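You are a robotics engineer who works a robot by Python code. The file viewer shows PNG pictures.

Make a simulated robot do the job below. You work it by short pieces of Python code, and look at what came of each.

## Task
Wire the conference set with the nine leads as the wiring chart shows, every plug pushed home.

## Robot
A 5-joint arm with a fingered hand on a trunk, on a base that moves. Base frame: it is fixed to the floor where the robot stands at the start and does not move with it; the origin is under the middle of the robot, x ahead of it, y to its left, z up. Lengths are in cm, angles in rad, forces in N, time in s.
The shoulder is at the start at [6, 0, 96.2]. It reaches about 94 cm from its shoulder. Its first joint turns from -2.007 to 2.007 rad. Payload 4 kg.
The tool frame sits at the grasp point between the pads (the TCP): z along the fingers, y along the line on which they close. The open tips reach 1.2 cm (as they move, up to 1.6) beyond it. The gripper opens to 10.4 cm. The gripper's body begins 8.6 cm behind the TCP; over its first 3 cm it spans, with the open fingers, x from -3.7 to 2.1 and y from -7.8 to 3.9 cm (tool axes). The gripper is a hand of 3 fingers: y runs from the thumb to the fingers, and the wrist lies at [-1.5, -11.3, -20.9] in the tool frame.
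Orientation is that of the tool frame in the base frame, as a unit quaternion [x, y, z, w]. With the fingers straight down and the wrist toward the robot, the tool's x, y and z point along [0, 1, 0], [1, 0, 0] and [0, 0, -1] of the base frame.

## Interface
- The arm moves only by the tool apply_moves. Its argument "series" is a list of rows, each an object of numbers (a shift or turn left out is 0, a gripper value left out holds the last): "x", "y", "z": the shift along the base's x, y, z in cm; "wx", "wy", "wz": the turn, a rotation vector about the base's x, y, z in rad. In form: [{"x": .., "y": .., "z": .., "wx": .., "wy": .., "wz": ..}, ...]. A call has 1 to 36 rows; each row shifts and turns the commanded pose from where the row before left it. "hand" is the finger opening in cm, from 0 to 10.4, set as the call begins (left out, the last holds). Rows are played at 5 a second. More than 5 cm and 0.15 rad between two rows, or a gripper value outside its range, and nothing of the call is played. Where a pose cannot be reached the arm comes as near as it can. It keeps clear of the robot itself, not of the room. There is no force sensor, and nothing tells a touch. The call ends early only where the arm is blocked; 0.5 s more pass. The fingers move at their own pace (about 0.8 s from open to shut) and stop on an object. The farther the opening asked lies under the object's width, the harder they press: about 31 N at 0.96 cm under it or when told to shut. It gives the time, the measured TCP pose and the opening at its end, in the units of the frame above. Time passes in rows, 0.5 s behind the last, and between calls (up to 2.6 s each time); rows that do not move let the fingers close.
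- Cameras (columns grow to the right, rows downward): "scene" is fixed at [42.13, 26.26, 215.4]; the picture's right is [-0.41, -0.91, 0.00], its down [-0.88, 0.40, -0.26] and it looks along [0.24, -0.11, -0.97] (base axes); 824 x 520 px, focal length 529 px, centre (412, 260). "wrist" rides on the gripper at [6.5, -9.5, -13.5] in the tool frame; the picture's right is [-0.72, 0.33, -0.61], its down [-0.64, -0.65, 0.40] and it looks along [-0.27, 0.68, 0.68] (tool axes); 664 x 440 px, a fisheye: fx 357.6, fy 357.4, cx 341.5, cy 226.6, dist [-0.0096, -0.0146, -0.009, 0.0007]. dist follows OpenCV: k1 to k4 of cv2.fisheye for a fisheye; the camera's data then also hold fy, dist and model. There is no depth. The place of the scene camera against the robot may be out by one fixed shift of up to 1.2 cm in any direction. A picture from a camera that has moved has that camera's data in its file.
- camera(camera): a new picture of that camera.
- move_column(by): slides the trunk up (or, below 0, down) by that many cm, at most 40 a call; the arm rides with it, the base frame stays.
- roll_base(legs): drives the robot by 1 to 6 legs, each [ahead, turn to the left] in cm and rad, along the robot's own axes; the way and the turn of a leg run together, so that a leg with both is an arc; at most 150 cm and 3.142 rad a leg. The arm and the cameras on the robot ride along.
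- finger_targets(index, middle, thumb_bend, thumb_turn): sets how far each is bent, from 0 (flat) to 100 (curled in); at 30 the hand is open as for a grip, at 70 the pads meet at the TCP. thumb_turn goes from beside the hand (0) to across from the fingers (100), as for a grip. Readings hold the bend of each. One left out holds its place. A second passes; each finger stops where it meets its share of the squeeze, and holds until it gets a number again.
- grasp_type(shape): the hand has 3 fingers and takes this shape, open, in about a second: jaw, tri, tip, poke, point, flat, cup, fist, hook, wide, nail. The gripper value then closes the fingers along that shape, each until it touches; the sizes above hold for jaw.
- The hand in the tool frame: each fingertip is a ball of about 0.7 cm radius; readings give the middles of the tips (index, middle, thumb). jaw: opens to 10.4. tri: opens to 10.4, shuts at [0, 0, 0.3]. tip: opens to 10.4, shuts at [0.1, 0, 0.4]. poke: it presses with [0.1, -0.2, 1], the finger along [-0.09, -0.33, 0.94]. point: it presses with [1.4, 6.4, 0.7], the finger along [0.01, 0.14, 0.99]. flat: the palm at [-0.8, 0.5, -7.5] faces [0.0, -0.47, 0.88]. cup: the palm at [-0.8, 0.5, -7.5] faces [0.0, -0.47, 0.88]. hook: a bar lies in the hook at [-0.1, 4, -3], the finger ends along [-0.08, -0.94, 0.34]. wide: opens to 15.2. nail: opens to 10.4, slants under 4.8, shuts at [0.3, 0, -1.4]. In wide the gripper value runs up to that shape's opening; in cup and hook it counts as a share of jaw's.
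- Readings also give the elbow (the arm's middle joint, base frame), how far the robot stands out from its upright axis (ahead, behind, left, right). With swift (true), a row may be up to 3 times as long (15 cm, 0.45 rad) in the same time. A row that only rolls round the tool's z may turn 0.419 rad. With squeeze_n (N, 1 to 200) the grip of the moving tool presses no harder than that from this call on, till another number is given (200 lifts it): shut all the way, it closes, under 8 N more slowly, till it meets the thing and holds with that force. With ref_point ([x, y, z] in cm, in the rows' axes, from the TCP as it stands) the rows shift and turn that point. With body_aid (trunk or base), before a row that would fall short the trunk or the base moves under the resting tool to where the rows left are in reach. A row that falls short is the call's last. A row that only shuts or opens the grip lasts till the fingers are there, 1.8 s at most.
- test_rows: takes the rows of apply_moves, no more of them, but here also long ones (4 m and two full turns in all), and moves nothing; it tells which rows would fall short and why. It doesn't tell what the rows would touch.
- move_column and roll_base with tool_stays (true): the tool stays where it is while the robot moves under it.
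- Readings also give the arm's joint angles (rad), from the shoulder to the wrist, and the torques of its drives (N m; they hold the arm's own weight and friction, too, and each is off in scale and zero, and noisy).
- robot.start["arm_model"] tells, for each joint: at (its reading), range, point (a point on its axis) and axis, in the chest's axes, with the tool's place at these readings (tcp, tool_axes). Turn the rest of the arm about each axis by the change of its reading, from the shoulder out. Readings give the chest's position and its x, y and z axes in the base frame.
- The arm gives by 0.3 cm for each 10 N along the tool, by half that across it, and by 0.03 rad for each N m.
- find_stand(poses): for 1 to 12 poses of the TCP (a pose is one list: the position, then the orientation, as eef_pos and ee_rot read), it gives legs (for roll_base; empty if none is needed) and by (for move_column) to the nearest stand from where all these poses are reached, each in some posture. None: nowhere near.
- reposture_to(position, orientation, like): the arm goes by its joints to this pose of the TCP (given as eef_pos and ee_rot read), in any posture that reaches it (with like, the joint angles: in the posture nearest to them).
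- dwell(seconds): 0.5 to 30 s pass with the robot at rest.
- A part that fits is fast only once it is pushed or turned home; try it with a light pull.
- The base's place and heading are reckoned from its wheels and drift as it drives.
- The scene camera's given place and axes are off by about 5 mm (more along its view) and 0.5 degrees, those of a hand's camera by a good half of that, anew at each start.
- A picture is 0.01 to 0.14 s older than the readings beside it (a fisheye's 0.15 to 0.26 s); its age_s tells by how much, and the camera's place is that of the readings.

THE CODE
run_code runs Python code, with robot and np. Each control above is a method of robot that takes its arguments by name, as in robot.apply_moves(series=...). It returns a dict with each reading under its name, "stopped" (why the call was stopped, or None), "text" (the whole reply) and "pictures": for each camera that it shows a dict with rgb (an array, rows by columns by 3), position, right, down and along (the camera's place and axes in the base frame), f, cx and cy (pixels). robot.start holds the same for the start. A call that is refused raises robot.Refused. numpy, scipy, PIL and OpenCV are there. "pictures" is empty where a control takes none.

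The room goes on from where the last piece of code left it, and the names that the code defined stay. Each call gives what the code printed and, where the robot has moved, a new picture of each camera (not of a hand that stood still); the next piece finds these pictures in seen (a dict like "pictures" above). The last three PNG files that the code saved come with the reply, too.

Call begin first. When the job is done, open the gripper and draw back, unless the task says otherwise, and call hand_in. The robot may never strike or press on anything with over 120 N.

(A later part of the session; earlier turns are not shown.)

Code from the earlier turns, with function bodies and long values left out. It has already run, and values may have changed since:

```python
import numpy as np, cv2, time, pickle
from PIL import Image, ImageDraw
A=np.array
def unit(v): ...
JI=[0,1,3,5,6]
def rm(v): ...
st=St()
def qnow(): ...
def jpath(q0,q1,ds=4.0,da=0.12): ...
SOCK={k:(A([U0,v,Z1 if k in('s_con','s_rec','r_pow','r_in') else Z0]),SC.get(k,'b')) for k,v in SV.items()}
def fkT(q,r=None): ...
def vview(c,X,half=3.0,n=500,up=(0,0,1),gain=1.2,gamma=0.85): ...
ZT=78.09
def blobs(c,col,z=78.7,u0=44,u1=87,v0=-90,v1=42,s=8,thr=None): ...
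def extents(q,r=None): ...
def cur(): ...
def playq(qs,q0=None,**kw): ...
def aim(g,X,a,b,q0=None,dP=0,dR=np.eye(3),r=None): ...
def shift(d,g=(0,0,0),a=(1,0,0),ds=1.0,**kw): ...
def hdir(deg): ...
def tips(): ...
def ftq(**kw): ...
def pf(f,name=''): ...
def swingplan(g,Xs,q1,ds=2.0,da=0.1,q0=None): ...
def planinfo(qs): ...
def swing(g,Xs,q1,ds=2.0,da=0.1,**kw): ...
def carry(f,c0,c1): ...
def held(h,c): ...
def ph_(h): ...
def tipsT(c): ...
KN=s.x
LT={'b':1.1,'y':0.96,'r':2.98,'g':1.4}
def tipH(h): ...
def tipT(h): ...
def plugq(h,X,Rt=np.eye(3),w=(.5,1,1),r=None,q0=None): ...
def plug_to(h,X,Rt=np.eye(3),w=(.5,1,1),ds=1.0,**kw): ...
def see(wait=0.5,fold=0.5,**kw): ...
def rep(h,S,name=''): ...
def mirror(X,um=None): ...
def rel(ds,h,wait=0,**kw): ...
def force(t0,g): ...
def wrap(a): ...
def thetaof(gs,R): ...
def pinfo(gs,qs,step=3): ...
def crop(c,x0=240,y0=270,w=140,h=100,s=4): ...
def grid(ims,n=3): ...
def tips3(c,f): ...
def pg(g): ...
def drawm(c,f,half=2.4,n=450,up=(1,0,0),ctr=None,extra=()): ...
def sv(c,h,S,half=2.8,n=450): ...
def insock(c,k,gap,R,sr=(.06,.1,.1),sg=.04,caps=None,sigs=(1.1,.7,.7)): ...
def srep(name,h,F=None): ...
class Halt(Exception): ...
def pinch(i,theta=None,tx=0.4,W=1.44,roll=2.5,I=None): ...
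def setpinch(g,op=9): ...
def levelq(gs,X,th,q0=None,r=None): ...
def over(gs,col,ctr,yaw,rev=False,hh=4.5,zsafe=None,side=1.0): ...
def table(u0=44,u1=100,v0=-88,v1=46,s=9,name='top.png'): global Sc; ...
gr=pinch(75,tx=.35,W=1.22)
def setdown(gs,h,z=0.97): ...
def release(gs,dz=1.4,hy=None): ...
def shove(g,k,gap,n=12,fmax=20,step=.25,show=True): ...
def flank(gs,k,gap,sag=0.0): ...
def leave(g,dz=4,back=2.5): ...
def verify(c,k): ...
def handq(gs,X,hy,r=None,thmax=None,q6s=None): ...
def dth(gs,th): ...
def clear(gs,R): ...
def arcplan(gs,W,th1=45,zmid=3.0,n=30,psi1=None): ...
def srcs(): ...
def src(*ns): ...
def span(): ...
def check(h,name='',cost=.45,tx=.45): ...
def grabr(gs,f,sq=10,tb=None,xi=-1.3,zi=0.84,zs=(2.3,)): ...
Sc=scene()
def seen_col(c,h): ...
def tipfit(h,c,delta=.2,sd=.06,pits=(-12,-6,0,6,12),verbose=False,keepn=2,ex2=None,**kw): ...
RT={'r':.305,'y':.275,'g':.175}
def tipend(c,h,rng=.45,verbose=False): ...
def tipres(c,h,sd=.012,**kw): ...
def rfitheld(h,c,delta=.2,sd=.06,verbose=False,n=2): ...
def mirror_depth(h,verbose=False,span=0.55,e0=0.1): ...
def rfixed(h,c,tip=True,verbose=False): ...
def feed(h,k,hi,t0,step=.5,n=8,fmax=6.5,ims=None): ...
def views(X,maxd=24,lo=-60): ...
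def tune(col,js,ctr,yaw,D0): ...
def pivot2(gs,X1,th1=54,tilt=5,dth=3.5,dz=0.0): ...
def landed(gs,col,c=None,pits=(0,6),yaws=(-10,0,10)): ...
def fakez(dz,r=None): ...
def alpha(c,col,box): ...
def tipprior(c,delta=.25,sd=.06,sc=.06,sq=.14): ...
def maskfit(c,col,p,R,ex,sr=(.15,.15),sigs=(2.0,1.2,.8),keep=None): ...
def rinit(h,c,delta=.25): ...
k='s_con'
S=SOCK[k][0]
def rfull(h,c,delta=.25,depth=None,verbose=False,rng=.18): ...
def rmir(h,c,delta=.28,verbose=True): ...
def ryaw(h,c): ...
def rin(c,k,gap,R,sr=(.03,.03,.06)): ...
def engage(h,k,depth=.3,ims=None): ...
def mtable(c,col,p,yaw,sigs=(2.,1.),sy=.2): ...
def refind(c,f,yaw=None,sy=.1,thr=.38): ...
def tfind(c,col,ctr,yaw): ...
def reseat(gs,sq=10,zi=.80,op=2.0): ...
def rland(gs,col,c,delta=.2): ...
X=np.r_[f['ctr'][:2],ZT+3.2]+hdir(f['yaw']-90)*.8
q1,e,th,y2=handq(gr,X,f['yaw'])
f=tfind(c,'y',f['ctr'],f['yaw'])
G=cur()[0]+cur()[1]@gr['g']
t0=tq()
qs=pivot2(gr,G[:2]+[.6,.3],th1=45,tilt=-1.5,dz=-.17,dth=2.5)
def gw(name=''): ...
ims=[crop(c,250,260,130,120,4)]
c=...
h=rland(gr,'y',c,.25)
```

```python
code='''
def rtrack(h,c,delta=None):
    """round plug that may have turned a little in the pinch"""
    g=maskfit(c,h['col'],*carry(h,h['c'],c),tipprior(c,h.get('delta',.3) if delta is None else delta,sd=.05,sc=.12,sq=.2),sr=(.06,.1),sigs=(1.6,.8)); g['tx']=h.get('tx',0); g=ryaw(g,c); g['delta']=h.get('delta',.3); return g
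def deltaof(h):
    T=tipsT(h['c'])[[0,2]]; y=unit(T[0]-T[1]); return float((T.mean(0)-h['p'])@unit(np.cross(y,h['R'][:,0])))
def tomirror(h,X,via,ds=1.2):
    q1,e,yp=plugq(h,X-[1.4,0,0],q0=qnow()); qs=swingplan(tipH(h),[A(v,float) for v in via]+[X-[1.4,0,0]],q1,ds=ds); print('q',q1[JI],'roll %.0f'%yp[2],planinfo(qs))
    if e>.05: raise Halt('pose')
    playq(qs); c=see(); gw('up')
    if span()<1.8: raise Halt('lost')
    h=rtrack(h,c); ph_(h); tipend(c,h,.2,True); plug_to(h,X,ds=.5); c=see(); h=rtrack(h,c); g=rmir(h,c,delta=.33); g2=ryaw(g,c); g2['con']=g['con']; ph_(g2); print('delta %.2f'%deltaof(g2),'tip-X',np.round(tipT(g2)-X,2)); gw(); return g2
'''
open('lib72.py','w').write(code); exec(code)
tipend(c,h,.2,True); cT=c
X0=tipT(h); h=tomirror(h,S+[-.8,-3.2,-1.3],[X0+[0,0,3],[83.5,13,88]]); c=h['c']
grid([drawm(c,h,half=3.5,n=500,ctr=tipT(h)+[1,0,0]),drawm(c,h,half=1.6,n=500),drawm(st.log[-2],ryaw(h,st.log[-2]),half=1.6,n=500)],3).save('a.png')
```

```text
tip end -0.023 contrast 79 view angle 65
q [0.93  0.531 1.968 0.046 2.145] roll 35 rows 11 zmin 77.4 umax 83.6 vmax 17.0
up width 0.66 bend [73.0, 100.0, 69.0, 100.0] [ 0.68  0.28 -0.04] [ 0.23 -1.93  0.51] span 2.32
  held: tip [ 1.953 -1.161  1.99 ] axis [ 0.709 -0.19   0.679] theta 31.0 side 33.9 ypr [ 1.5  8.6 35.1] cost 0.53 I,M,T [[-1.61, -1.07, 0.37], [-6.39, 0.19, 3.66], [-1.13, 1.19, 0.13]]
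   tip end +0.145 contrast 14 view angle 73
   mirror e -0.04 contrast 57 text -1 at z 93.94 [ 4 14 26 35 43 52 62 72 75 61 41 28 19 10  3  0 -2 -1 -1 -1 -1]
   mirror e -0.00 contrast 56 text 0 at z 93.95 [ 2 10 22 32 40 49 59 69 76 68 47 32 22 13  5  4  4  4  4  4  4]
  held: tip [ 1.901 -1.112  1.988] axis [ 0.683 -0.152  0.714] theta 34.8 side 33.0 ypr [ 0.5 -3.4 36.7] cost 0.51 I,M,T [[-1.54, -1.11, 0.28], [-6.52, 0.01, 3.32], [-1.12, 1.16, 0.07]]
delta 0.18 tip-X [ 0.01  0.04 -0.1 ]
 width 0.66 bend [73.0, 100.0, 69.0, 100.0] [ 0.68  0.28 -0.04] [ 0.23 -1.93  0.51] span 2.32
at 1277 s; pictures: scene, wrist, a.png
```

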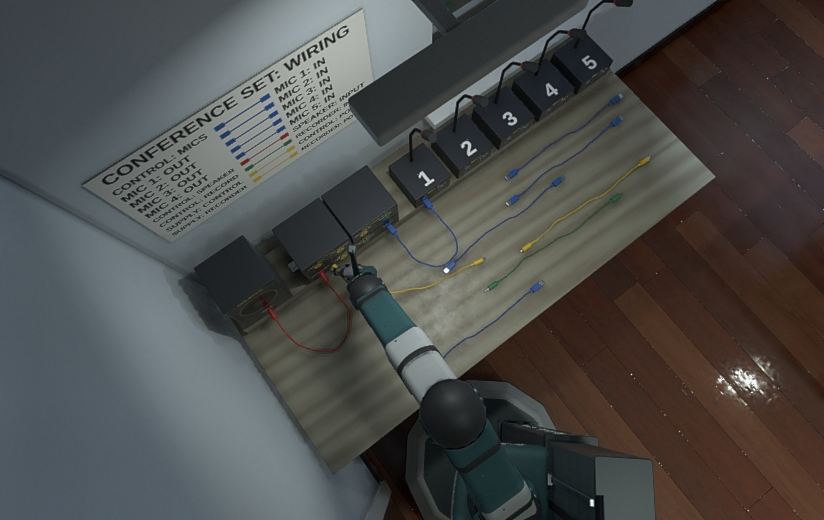

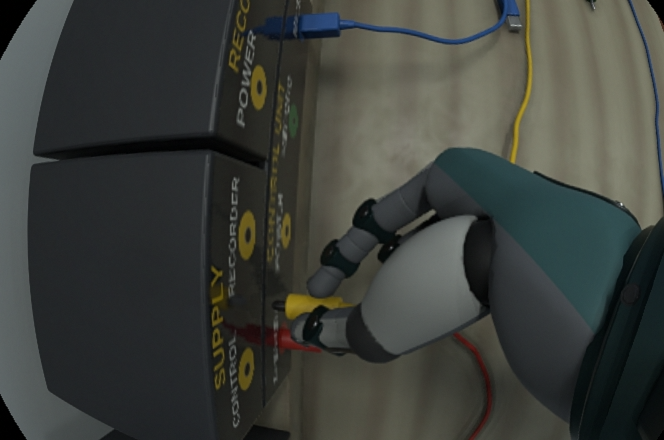

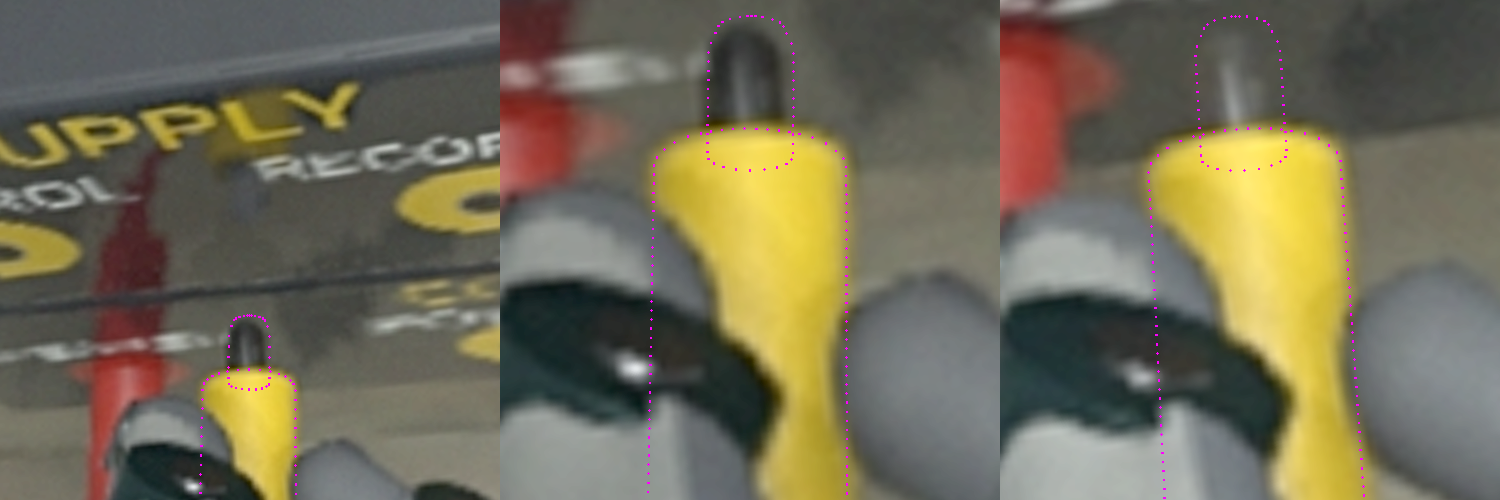

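```python
plug_to(h,S+[-.7,-3.0,-2.7],ds=.5); c=see(); h=ryaw(h,c); g=rmir(h,c,delta=.33); h=ryaw(g,c); ph_(h); print('delta %.2f'%deltaof(h)); rep(h,S); gw(); tipend(c,h,.2,True)
grid([drawm(c,h,half=3.5,n=600,ctr=tipT(h)+[1,0,0]),drawm(c,h,half=1.6,n=600)],3).save('a.png')
```

```text
mirror e 0.35 contrast 33 text -4 at z 91.73 [21 15 14 13 15 22 30 32 33 34 34 32 26 15  3 -1 -2 -2 -3 -3 -3]
   mirror e 0.00 contrast 34 text -3 at z 91.71 [13 14 21 30 32 33 34 34 32 27 16  4 -1 -2 -2 -2 -2 -2 -2 -2 -2]
  held: tip [ 1.768 -0.987  2.289] axis [ 0.649 -0.174  0.741] theta 36.0 side 34.1 ypr [ 2.5 -0.8 36.9] cost 0.61 I,M,T [[-1.7, -0.96, 0.51], [-6.75, 0.32, 3.37], [-1.2, 1.3, 0.32]]
delta 0.43
 tip-socket [-0.64 -2.89 -3.01] ypr [ 2.5 -0.8 36.9] tipH [ 1.77 -0.99  2.29] cost 0.61 tq [  0.82 -11.81  -4.48  -0.92] rings 6
 width 0.66 bend [73.0, 100.0, 69.0, 100.0] [ 0.68  0.28 -0.04] [ 0.23 -1.93  0.51] span 2.32
   tip end -0.032 contrast 27 view angle 68
at 1278 s; pictures: scene, wrist, a.png
```

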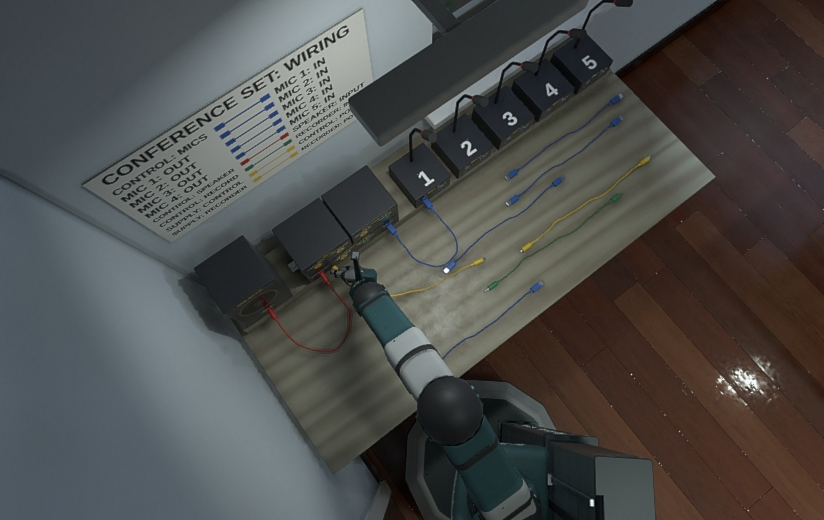

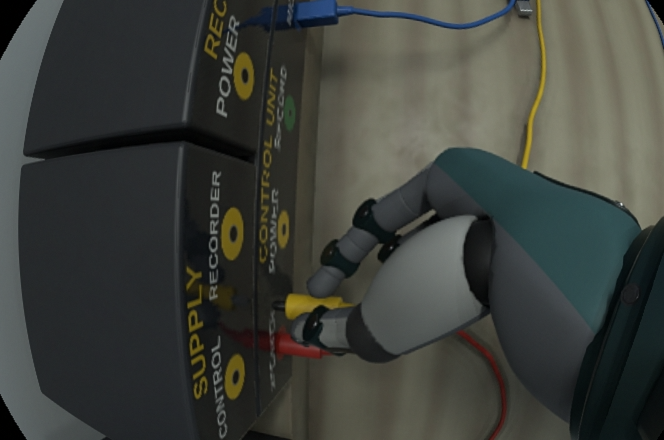

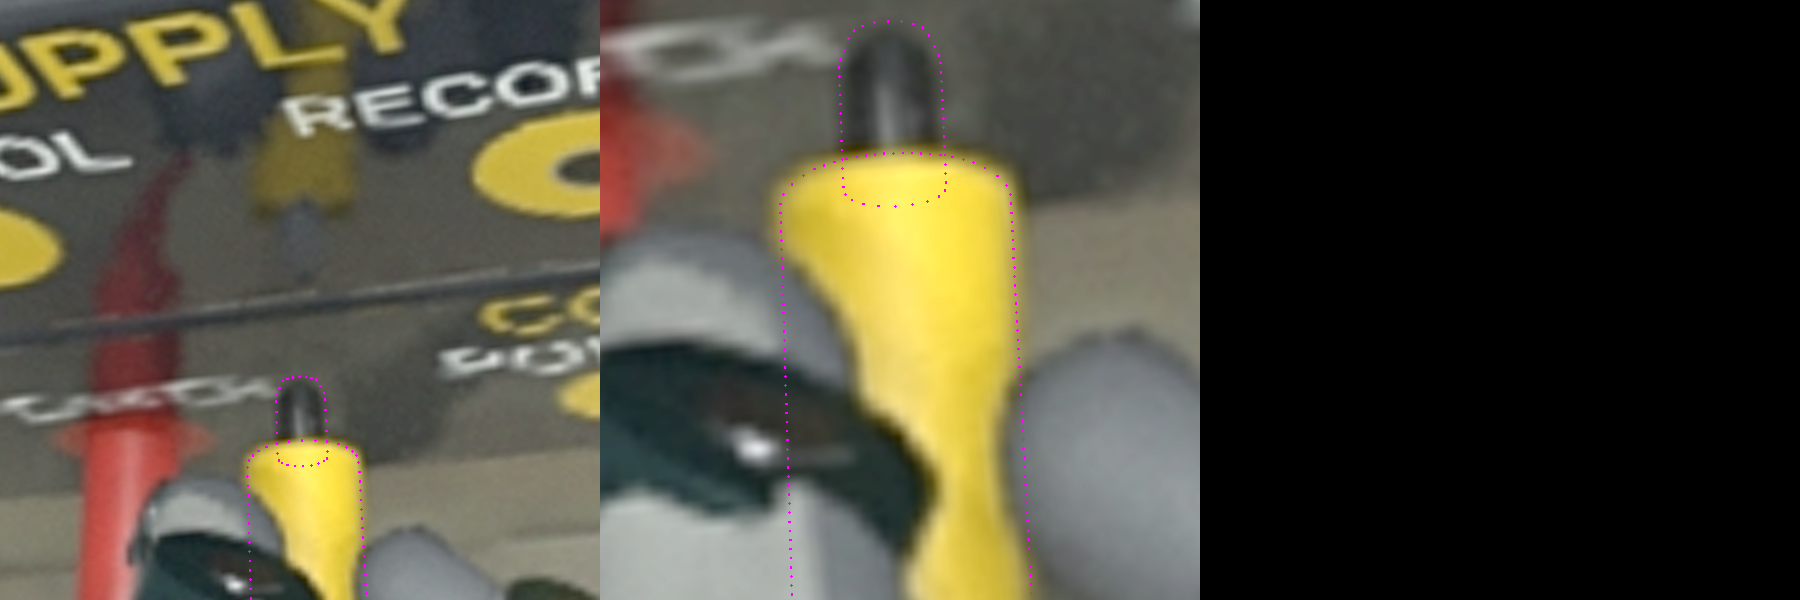

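```python
code='''
def mirh(h):
    R=h['R'].copy(); R[0]*=-1; return dict(h,p=mirror(h['p']),R=R)
def rtip(h,verbose=True,direct=True,mir=True):
    """pitch of a round plug from the pin's end, seen directly and mirrored; the junction stays"""
    c=h['c']; L=LT[h['col']]-RT[h['col']]; g=dict(h)
    for it in range(2):
        w=unit(g['p']-c['position']); n=unit(-w+g['R'][:,0]*(w@g['R'][:,0])); l=np.cross(g['R'][:,0],n); num=0; den=1/np.radians(6)**2
        for m,sd,on in((0,.03,direct),(1,.03,mir)):
            if not on: continue
            x=mirh(g) if m else g; _,a,e,con=tipend(c,x,.22); s=L*((n*A([-1 if m else 1,1,1]))@a)
            if verbose: print('   %s end %+.3f contrast %.0f -> %.1f deg'%('mirrored' if m else 'direct',e,con,np.degrees(e/s)))
            if con>=9 and abs(e)<.2: num+=s*e/sd**2; den+=s*s/sd**2
        g['R']=rm(l*num/den)@g['R']
    return held(g,c)
'''
open('lib73.py','w').write(code); exec(code)
g=rtip(h); ph_(g); print('delta %.2f'%deltaof(g)); rep(g,S)
gm=mirh(g); I,pr=vview(c,tipT(gm),1.5,600,(0,0,1),2.2,.8); d=ImageDraw.Draw(I)
w=unit(tipT(gm)-c['position']); a=unit(gm['R'][:,0]-w*(w@gm['R'][:,0])); l=np.cross(w,a); C=gm['p']+gm['R'][:,0]*(LT['y']-RT['y'])
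for t in np.linspace(-1.57,1.57,12):
    q=pr(C+RT['y']*(a*np.cos(t)+l*np.sin(t))); d.ellipse([q[0]-1,q[1]-1,q[0]+1,q[1]+1],fill=(255,0,255))
I.save('a.png')
```

```text
direct end -0.032 contrast 27 -> -7.3 deg
   mirrored end +0.158 contrast 18 -> -32.7 deg
   direct end +0.044 contrast 27 -> 6.5 deg
   mirrored end +0.111 contrast 18 -> -50.5 deg
  held: tip [ 1.638 -0.865  2.4  ] axis [ 0.513 -0.045  0.857] theta 50.0 side 30.8 ypr [  5.8 -13.   37.3] cost 0.61 I,M,T [[-1.68, -1.1, 0.16], [-7.3, -0.27, 1.92], [-1.34, 1.19, 0.06]]
delta 0.11
 tip-socket [-0.67 -2.84 -3.21] ypr [  5.8 -13.   37.3] tipH [ 1.64 -0.86  2.4 ] cost 0.61 tq [  0.82 -11.81  -4.48  -0.92] rings 6
at 1278 s; pictures: a.png
```

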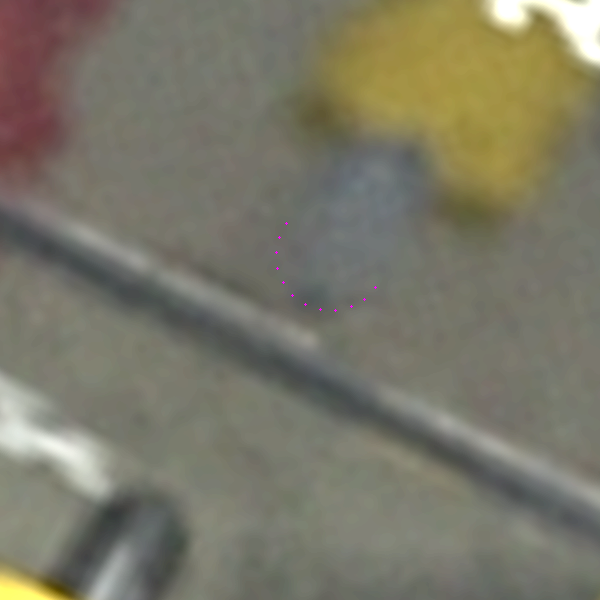

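```python
code='''
def pitchby(h,deg):
    c=h['c']; g=dict(h); w=unit(g['p']-c['position']); n=unit(-w+g['R'][:,0]*(w@g['R'][:,0])); g['R']=rm(np.cross(g['R'][:,0],n)*np.radians(deg))@g['R']; return held(g,c)
def creep(h,k,depth=.35,ims=None,n=14,tol=.06,track=None):
    """small steps into the socket, each only when the tip is on the axis; halts when the plug shifts in the pinch"""
    S=SOCK[k][0]; track=track or ryaw; c=h['c']; g0=tipH(h); w0=st.r['grip_width']; t0=None; g=h; h0=h
    for j in range(n):
        d=S-tipT(held(dict(h0,**dict(zip('pR',carry(h0,h0['c'],c)))),c)); lat=np.linalg.norm(d[1:])
        if -d[0]>depth: break
        s=min(d[0]-.05,.25) if d[0]>.2 else (.13 if lat<tol or d[0]<-.2 else 0)
        rel([[s,*np.clip(d[1:]*(.75 if d[0]>-.2 else .3),-.15,.15)]],h0); c=see(); t0=tq() if t0 is None else t0; g=track(h0,c); m=tipH(g)-g0; mv=c['R']@m
        print('  tip-S',np.round(tipT(g)-S,2),'shift in hand',np.round(mv,2),'width',st.r['grip_width'],'F',np.round(force(t0,g0),1),'cost %.2f'%g['med'])
        if ims is not None: ims.append(sv(c,g,S,half=1.6,n=300))
        if d[0]>.2: h0=g; g0=tipH(g)
        elif np.linalg.norm(mv)>.13 or st.r['grip_width']<w0-.07: print('  shifted'); break
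    return h0,g,t0
'''
open('lib74.py','w').write(code); exec(code)
h=pitchby(h,-3.5); plug_to(h,S+[-.9,0,0],ds=.5); c=see(); h=ryaw(h,c); rep(h,S); gw()
ims=[]; h,g,t0=creep(h,k,ims=ims); grid(ims,5).save('a.png')
```

```text
tip-socket [-0.9   0.02 -0.03] ypr [ 1.   0.2 40.7] tipH [ 1.7  -0.96  2.31] cost 0.64 tq [  0.96 -11.    -4.54  -0.97] rings 5
 width 0.66 bend [73.0, 100.0, 69.0, 100.0] [ 0.68  0.28 -0.04] [ 0.23 -1.93  0.51] span 2.32
  tip-S [-0.67 -0.01 -0.05] shift in hand [ 0. -0.  0.] width 0.65 F [ 0.  0. -0.] cost 0.65
  tip-S [-0.38  0.05  0.05] shift in hand [-0.01  0.01  0.  ] width 0.65 F [0.1 0.  0.1] cost 0.66
  tip-S [-0.15  0.02 -0.  ] shift in hand [-0.   -0.01 -0.01] width 0.65 F [ 0.3 -0.1  0.1] cost 0.61
  tip-S [-0.06 -0.03 -0.02] shift in hand [-0. -0. -0.] width 0.65 F [0.2 0.1 0. ] cost 0.66
  tip-S [ 0.05  0.02 -0.01] shift in hand [-0.01  0.02  0.01] width 0.65 F [ 1.   0.1 -0.2] cost 0.67
  tip-S [0.1  0.01 0.06] shift in hand [-0.04  0.   -0.02] width 0.68 F [1.9 0.5 0.3] cost 0.62
  tip-S [0.12 0.03 0.01] shift in hand [-0.05  0.01 -0.02] width 0.68 F [2.3 0.6 0. ] cost 0.58
  tip-S [ 0.16  0.04 -0.04] shift in hand [-0.07  0.06 -0.01] width 0.68 F [2.3 0.  0. ] cost 0.61
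  tip-S [ 0.38 -0.03 -0.01] shift in hand [-0.03 -0.01 -0.02] width 0.38 F [2.1 0.1 0.2] cost 1.45
  shifted
at 1291 s; pictures: scene, wrist, a.png
```

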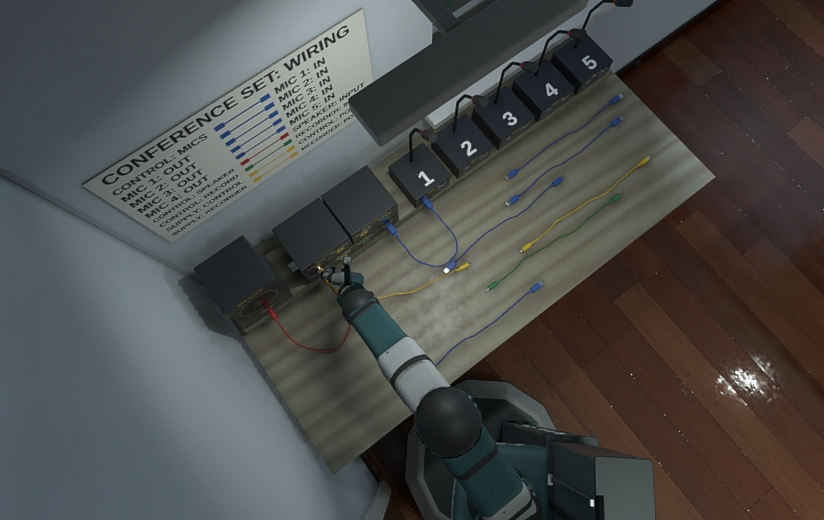

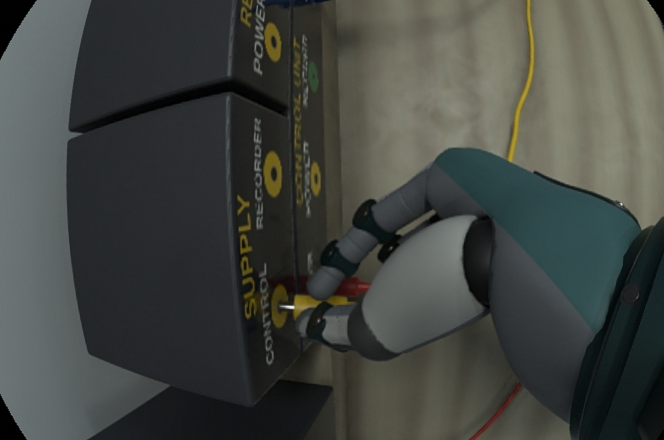

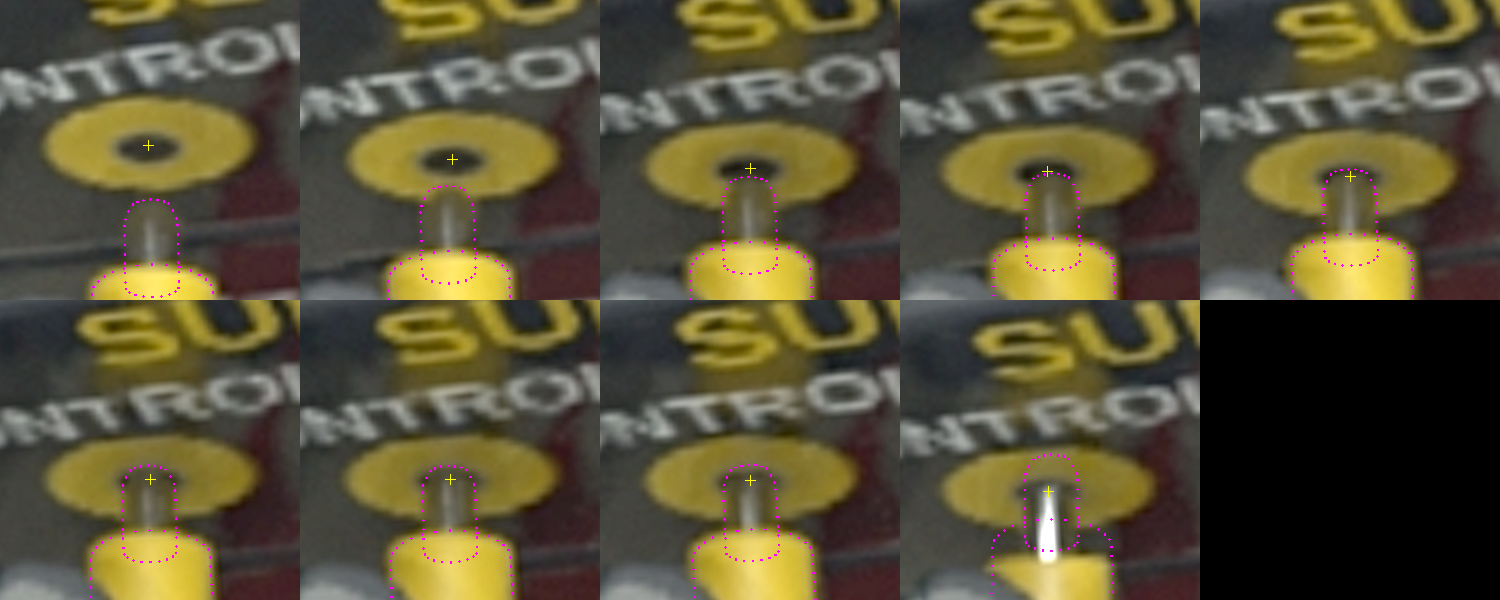

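```python
c=st.log[-1]; gw(); print(np.round(tipsT(c)[[0,2]]-S,2))
best_=[]
for pt in (0,10,20,30):
    R=rm([0,-np.radians(pt),0]); 
    try:
        x=insock(c,k,.9,R,sr=(.03,.05,.08)); srep('pt%d'%pt,x); best_.append(x)
    except Exception as e: print(e)
x=min(best_,key=lambda x:x['med'])
grid([crop(c,250,260,130,100,6),sv(c,x,S,half=2.5,n=600)],2).save('a.png')
```

```text
width 0.38 bend [73.0, 100.0, 68.0, 100.0] [ 0.73  0.2  -0.01] [ 0.11 -1.54  0.38] span 1.89
[[-2.14 -1.05 -0.25]
 [-1.98  0.55  0.73]]
pt0 gap 0.85 ypr [-1.8  5.1  0.1] cost 0.97 I,T [[-1.26, -1.1, -0.03], [-1.07, 0.51, 0.94]] 
pt10 gap 0.85 ypr [-1.3  7.1  0.2] cost 0.96 I,T [[-1.27, -1.09, 0.01], [-1.03, 0.52, 0.96]] 
pt20 gap 0.85 ypr [-5.2  8.8  1.3] cost 0.99 I,T [[-1.2, -1.07, 0.2], [-1.03, 0.56, 1.13]] 
pt30 gap 0.78 ypr [-8.9 31.8  4.6] cost 1.07 I,T [[-1.0, -1.26, 0.95], [-0.56, 0.42, 1.7]]
at 1291 s; pictures: a.png
```

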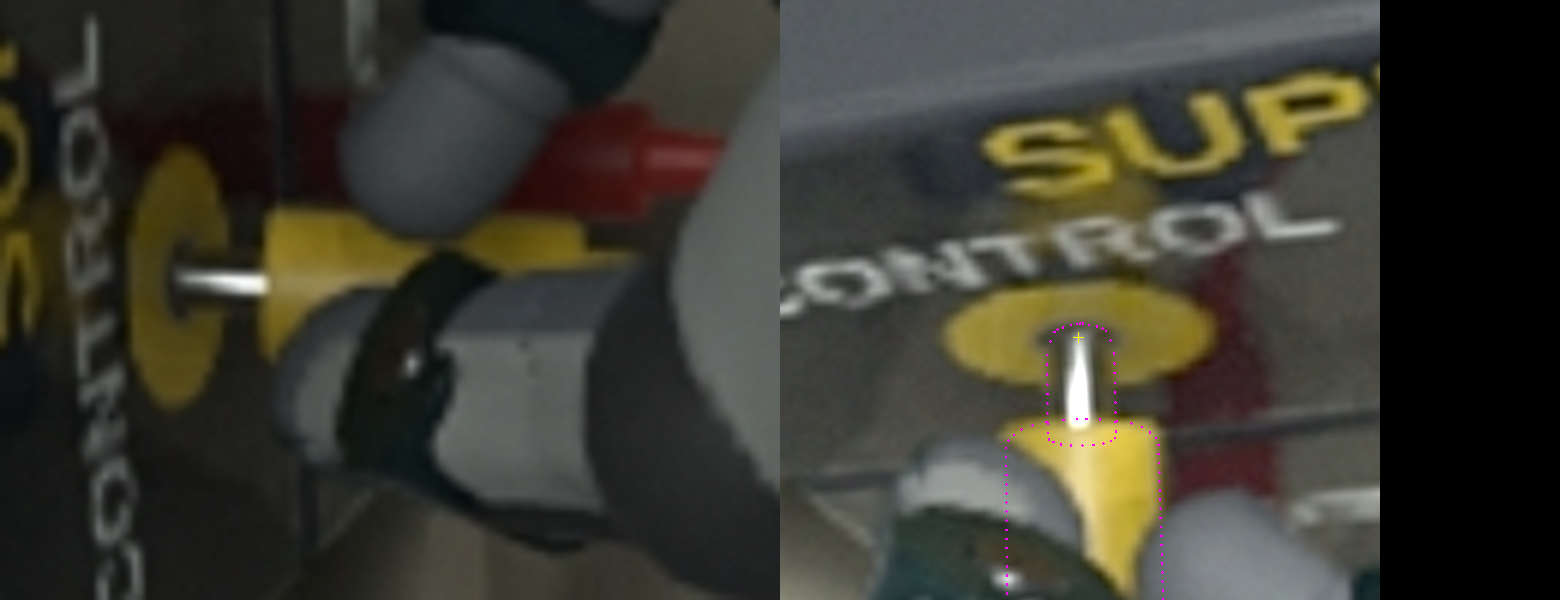

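```python
q1,e=levelq(gr,A([77,7,ZT+2.2]),35); qs=swingplan(gr['g'],[A([84.6,16,91.8]),A([82,11.5,89.5]),A([78,7.5,83]),A([77,7,ZT+2.2])],q1,ds=1.2); print(planinfo(qs),len(qs))
playq(qs); c=see(); gw(); table(50,95,-30,35,14); print(blobs(Sc,'y',u0=50,u1=88,v0=-28,v1=35))
```

```text
rows 16 zmin 77.5 umax 85.7 vmax 19.2 16
 width 0.03 bend [75.0, 100.0, 65.0, 100.0] [ 0.58 -0.27 -0.33] [ 0.34 -1.49  0.31] span 1.40
[(array([81.911, 23.524]), np.float64(58.829179849878116), 1.21875), (array([ 60.995, -12.526]), np.float64(80.63056767773095), 2.25)]
at 1295 s; pictures: scene, wrist, top.png
```

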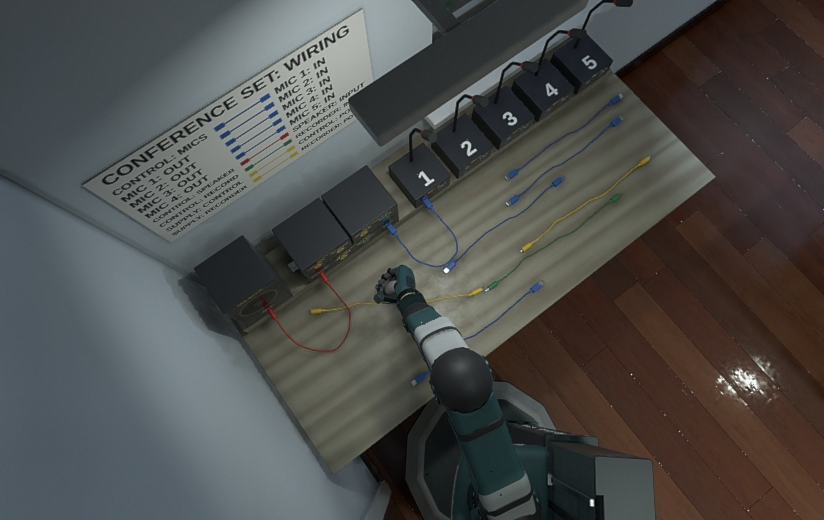

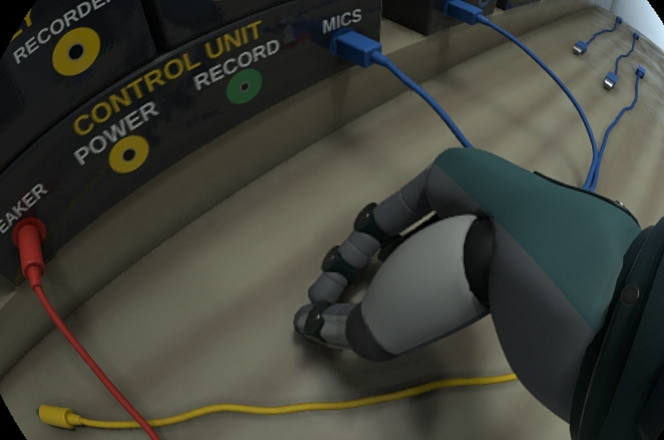

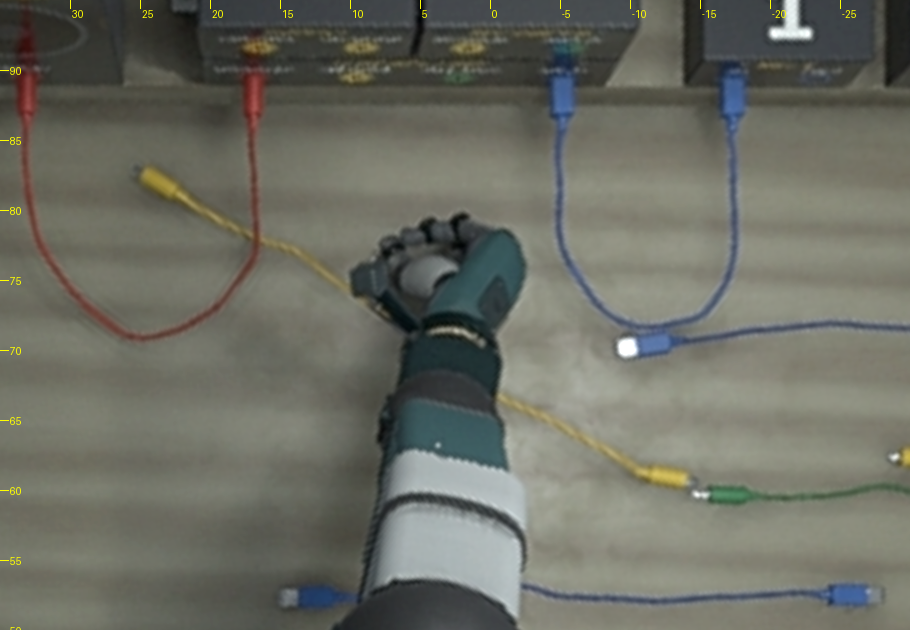

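```python
shift([-3,0,7],g=gr['g'],a=gr['d'],ds=2); setpinch(gr,op=10)
f=over(gr,'y',(61.0,-12.5),-99,zsafe=ZT+9); ims=[drawm(f['c'],f)]
if f['med']>.7: grid(ims,1).save('a.png'); raise Halt('fit')
h=grabr(gr,f,xi=-1.4,zi=.88); ims.append(drawm(h['c'],h)); grid(ims,3).save('a.png'); check(h,'grab',cost=.8); gw()
shift([0,0,1.4],g=gr['g'],a=gr['y'],ds=.5); c=see(); gw()
if span()<1.8: raise Halt('lost')
X=A([66.7,-32.2,ZT+2.3]); q1,e=aim(gr['g'],X,dth(gr,-10),hdir(-100),qnow()); swing(gr['g'],[A([63,-14.5,ZT+2.5]),A([65.5,-20,ZT+2.4]),X],q1,ds=1.3); gw()
z=clear(gr,cur()[1]); print(setdown(gr,h,z=z+.08)); release(gr); shift([-2,2,6],g=gr['g'],a=gr['y'],ds=2)
table(50,95,-40,35,14); B=blobs(Sc,'y',u0=50,u1=88,v0=-10,v1=35); print(B)
```

```text
over: q [1.486 0.721 1.692 1.174 2.687] lean -12.0 mismatch 0.0
 front [ 60.611 -14.128  78.7  ] ypr [-99.8   0.   -0. ] n 1539 cost 0.25 sd [0.004 0.006 0.002] [0.  0.2 0.2]
down: yaw -99.7 mismatch 0.0 lean -11.4 I,T [[-1.42, -1.57, 0.52], [-1.29, 2.22, 0.73]] cost 0.31
  index height 0.91 F [-0.1  0.3  0.5] [ 0.47 -0.41 -0.38]
  closed: heights [0.84 0.83] span 2.41 F [-1.5  0.4 -2.1]
  held: tip [ 2.688 -1.866 -0.48 ] axis [ 0.949 -0.265 -0.173] theta -18.5 side 20.1 ypr [-89.7   3.2  -0.3] cost 0.27 I,M,T [[-1.67, -1.15, -0.09], [-1.9, -1.75, 5.5], [-1.56, 1.25, -0.09]]
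 width 0.78 bend [74.0, 100.0, 68.0, 100.0] [ 0.47 -0.07 -0.26] [ 0.06 -2.35  0.39] span 2.41
 width 0.72 bend [73.0, 100.0, 68.0, 99.0] [0.47 0.27 0.03] [ 0.36 -1.97  0.41] span 2.27
 width 0.72 bend [73.0, 100.0, 68.0, 99.0] [0.47 0.27 0.03] [ 0.36 -1.97  0.41] span 2.27
[-2.048  0.379 -3.825]
[(array([74.581,  8.898]), np.float64(65.43614768555473), 2.03125)]
at 1327 s; pictures: scene, wrist, a.png, top.png
```

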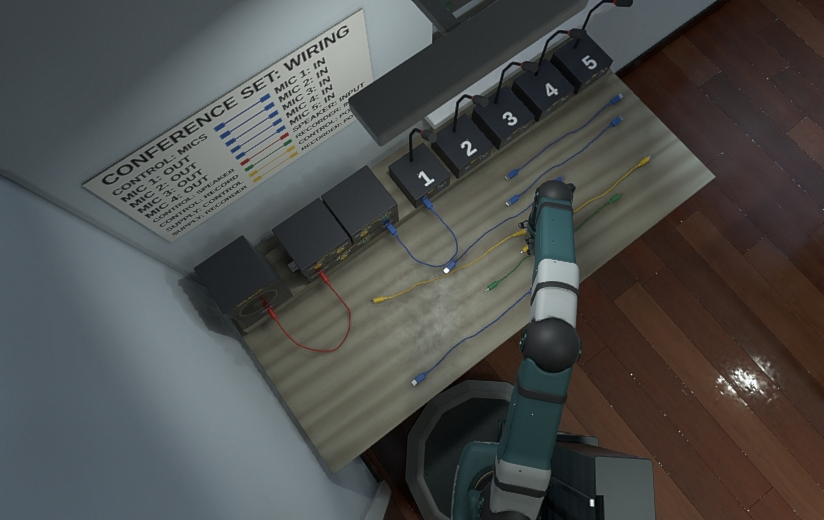

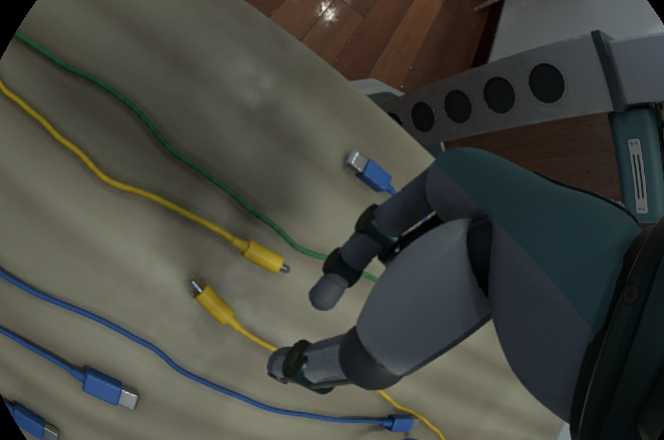

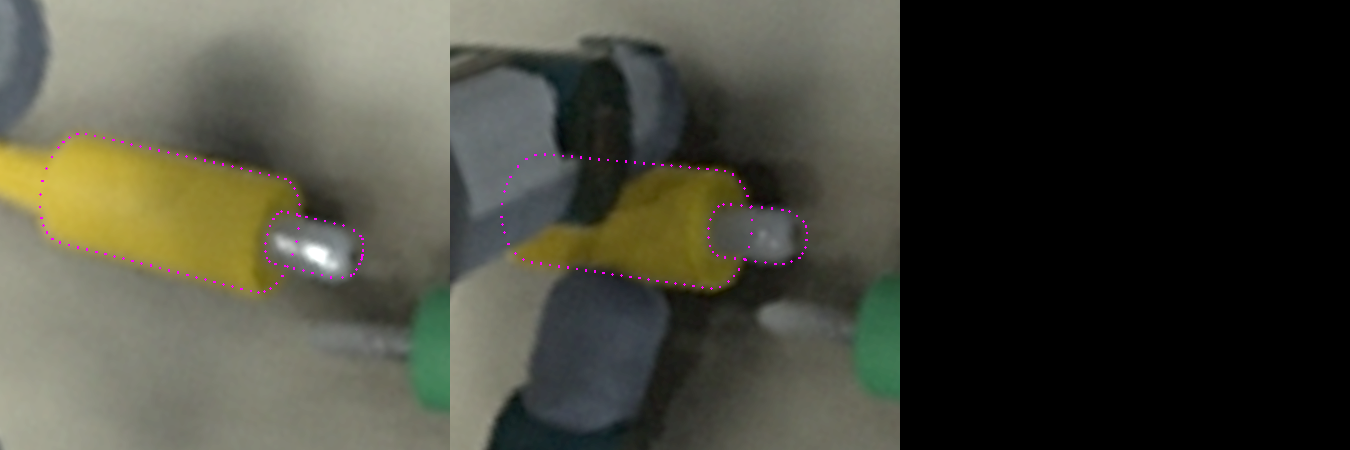

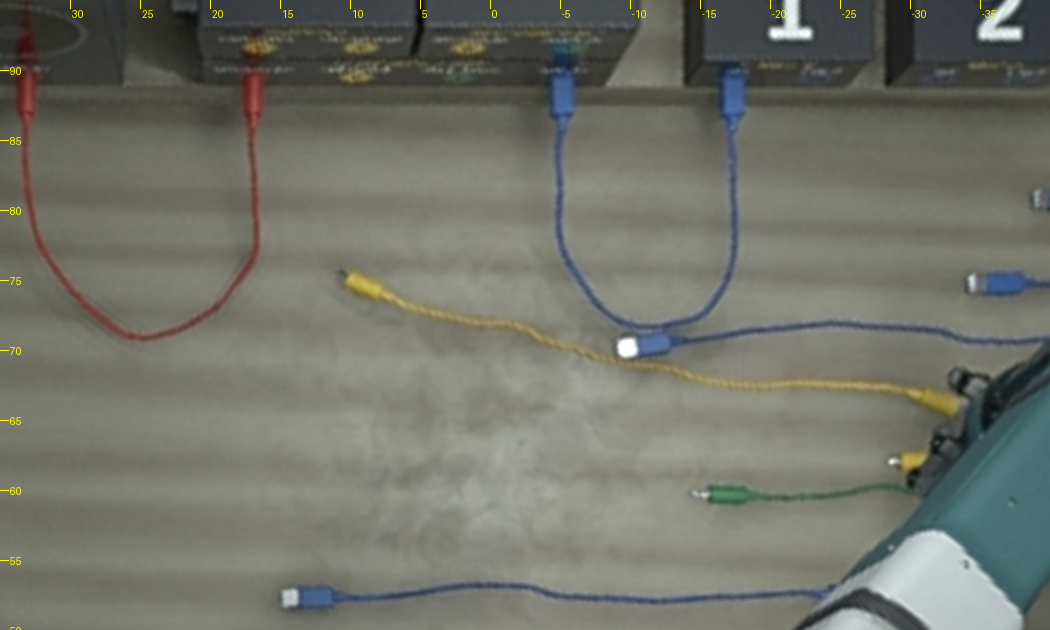

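```python
code='''
def carryplan(gs,W,ds=1.0,da=6):
    """W: (u,v,z,yaw) waypoints for the grip point; the plug stays level as it is held, the roll is free"""
    q=qnow(); P,R=cur(); Pf,Rf=fkT(q); g=gs['g']; X0=P+R@g; dP=X0-(Pf+Rf@g); y=R@gs['y']; yaw0=wrap(np.degrees(np.arctan2(y[1],y[0]))+90); d=R.T@hdir(yaw0); qs=[]
    a=A([*X0[:2],X0[2]-ZT,yaw0])
    for b in W:
        b=A(b,float); n=int(max(1,np.ceil(np.linalg.norm(b[:3]-a[:3])/ds),np.ceil(abs(b[3]-a[3])/da)))
        for k in range(1,n+1):
            x=a+(b-a)*k/n; qn,e=aim(g,np.r_[x[:2],ZT+x[2]],d,hdir(x[3]),q,dP); z=clear(gs,fkT(qn)[1])+.08
            if z>x[2]: qn,e=aim(g,np.r_[x[:2],ZT+z],d,hdir(x[3]),qn,dP)
            if e>.08: raise Halt('carry %s %.2f %s'%(x,e,qn))
            qs+=jpath(q,qn,3.0,0.13); q=qn
        a=b
    return qs
def lift(gs,dz=1.2):
    shift([0,0,dz],g=gs['g'],a=gs['y'],ds=.5); c=see(); gw('lifted')
    if span()<1.5: raise Halt('lost')
    return c
'''
open('lib75.py','w').write(code); exec(code)
f=over(gr,'y',B[0][0],B[0][1],zsafe=ZT+10)
if f['med']>.7: drawm(f['c'],f).save('a.png'); raise Halt('fit')
h=grabr(gr,f,xi=-1.4,zi=.88); check(h,'grab',cost=.8); lift(gr)
qs=carryplan(gr,[(70,14,2,70),(70.5,13,2,25),(74,10.5,1.8,-8),(78.5,8.5,1.0,-8)]); print(planinfo(qs)); playq(qs); c=see(); gw(); a1=crop(c,200,220,260,200,2)
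G=c['P']+c['R']@gr['g']; release(gr,dz=2.5); c=see(); table(60,95,-20,25,16); B=blobs(Sc,'y',u0=50,u1=88,v0=-10,v1=35); print(B)
grid([a1,crop(c,200,220,260,200,2)],2).save('a.png')
```

```text
over: q [1.04  0.659 1.827 0.246 0.328] lean 6.3 mismatch 0.0
 front [75.164 10.174 78.7  ] ypr [65.7 -0.   0. ] n 1362 cost 0.40 sd [0.007 0.008 0.002] [0.  0.2 0.4]
down: yaw 65.6 mismatch 0.0 lean 6.1 I,T [[-1.35, -1.51, 0.38], [-1.37, 2.19, 0.72]] cost 0.25
  index height 0.89 F [-1.1  0.   1.6] [ 0.52 -0.39 -0.26]
  closed: heights [1.06 0.74] span 2.23 F [ 0.1 -0.4 -1.3]
  held: tip [ 2.798 -1.61   0.495] axis [ 0.974 -0.186  0.131] theta -0.4 side 23.2 ypr [75.7  2.4 -0.2] cost 0.30 I,M,T [[-1.3, -1.01, 0.26], [-3.67, -1.44, 5.42], [-1.54, 1.18, -0.04]]
lifted width 0.77 bend [73.0, 100.0, 68.0, 98.0] [ 0.92 -0.02  0.05] [ 0.6  -2.12  0.48] span 2.17
rows 27 zmin 77.0 umax 85.0 vmax 21.8
 width 0.71 bend [73.0, 100.0, 68.0, 98.0] [ 0.92 -0.02  0.05] [ 0.6  -2.12  0.48] span 2.17
[]
at 1358 s; pictures: scene, wrist, top.png, a.png
```

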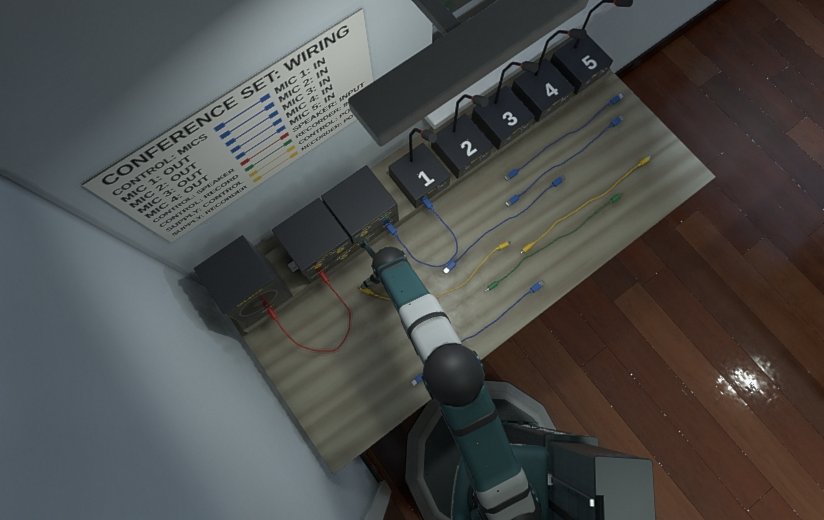

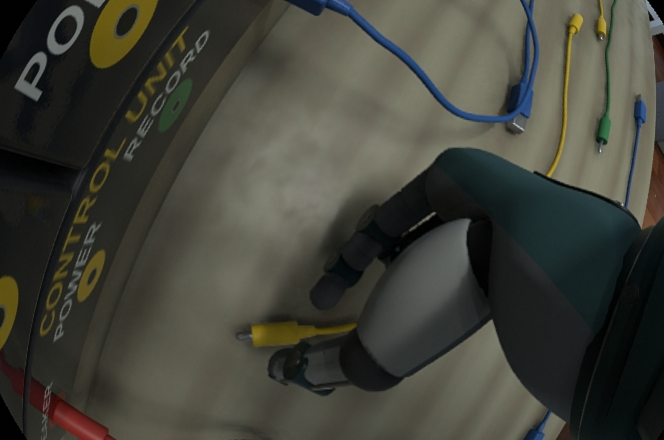

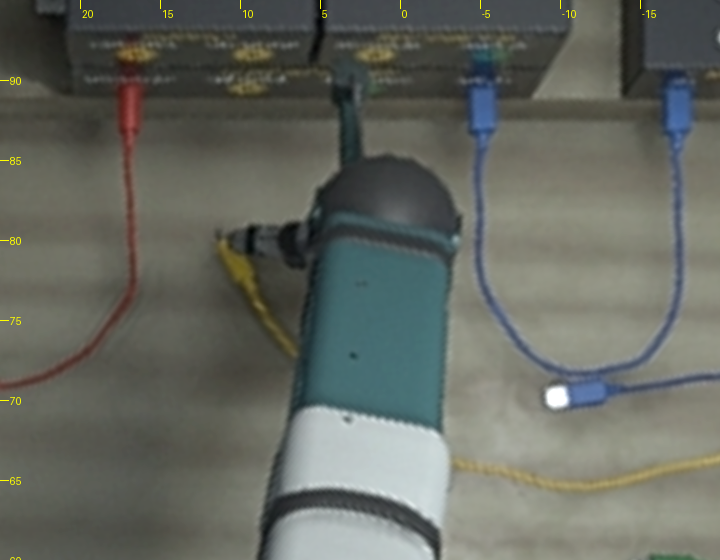

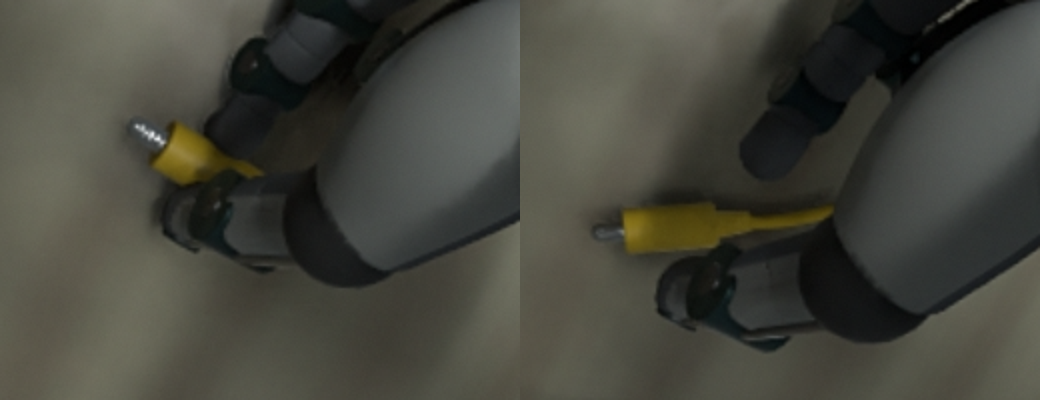

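```python
code='''
gbt=pinch(75,tx=.35,W=.62)
def bootq(gs,X,yaw,thmax=44):
    g=dict(gs,theta=gs['theta']); q,e,th,y2=handq(g,X,yaw,thmax=thmax); return q,e,th,y2
def bootdown(gs,f,xi=-3.4,zi=.88,thmax=44,zs=(2.2,1.05)):
    """come down round the boot of a plug that lies on the table"""
    for z in zs:
        hy=f['yaw']; X=f['p']+f['R'][:,0]*xi+hdir(hy-90)*0.35; X[2]=ZT+z; q1,e,th,y2=bootq(gs,X,hy,thmax)
        if e>.05 or np.abs(q1-qnow()).max()>1.2 or extents(q1)[1]>86: raise Halt('boot pose %s'%q1)
        swing(gs['g'],[X],q1,ds=1 if z>1.1 else .4); c=see(); f=refind(c,f,sy=.05)
    T=A(tips3(c,f)); print('down: yaw %.1f mismatch %.1f lean %.1f'%(f['yaw'],wrap(y2-hy),th),'I,T',T[[0,2]].tolist(),'cost %.2f'%f['med'])
    if f['med']>.8 or T[0,2]>.9: drawm(c,f).save('halt.png'); raise Halt('down')
    mis=np.radians(wrap(y2-f['yaw'])); d=f['R'][:,1]*(-1.0-T[0,1])+f['R'][:,0]*np.clip(xi+min(0,np.sin(mis))*.9+max(0,np.sin(mis))*.9-T[0,0],-.5,.5); d[2]=np.clip(zi-(tipsT(c)[0,2]-ZT),-.4,0); d[2]=max(d[2],.97-((c['P']+c['R']@KN)[2]-ZT))
    shift(d,g=gs['g'],a=gs['y'],ds=.25); c=see(); f=refind(c,f,sy=.05); print('  I,T',A(tips3(c,f))[[0,2]].tolist()); return f
def bfit(h,c,delta=.25,sd=.08,sc=.15,pitch=None,sr=(.1,.15),sigs=(2.,1.,.8)):
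    """round plug held by its boot"""
    tp=tipprior(c,delta,sd=sd,sc=sc,sq=.5); ex=tp if pitch is None else (lambda p_,R_:tp(p_,R_)+[(R_[2,0]-np.sin(np.radians(pitch)))/.02])
    g=maskfit(c,h['col'],*carry(h,h['c'],c),ex,sr=sr,sigs=sigs); g['tx']=.35; return g
'''
open('lib76.py','w').write(code); exec(code)
print({k_:np.round(v,2) for k_,v in gbt.items()})
f=tfind(c,'y',(78.7,10.3),29); pf(f); ims=[drawm(c,f,half=3)]
X=f['p']+f['R'][:,0]*-3.4+hdir(f['yaw']-90)*.35; X[2]=ZT+3.6; q1,e,th,y2=bootq(gbt,X,f['yaw']); print(th,y2,q1[JI]); swing(gbt['g'],[X],q1); c=see(); f=refind(c,f)
f=bootdown(gbt,f); ims.append(drawm(f['c'],f,half=3,ctr=f['ctr'])); grid(ims,2).save('a.png')
```

```text
{'d': array([0.71, 0.18, 0.68]), 'y': array([ 0.07,  0.94, -0.33]), 'z': array([-0.7 ,  0.29,  0.65]), 'g': array([ 0.45, -1.21,  0.  ]), 'i': np.int64(75), 'tb': np.float64(60.62), 'turn': np.float64(97.35), 'tx': np.float64(0.35), 'side': np.float64(17.44), 'theta': np.float64(43.24), 'off': np.float64(24.63), 'kn': np.float64(0.03)}
 front [79.936 10.953 78.7  ] ypr [29.2  0.   0. ] n 1481 cost 0.42 sd [0.005 0.006 0.002] [0.  0.2 0.3]
22.177537518093278 29.209756993021777 [1.053 0.662 1.941 0.05  1.015]
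down: yaw 30.5 mismatch 0.0 lean 20.9 I,T [[-3.37, -1.14, 0.56], [-3.5, 2.46, 1.27]] cost 0.22
  I,T [[-3.4, -1.01, 0.21], [-3.53, 2.59, 0.92]]
at 1365 s; pictures: scene, wrist, a.png
```

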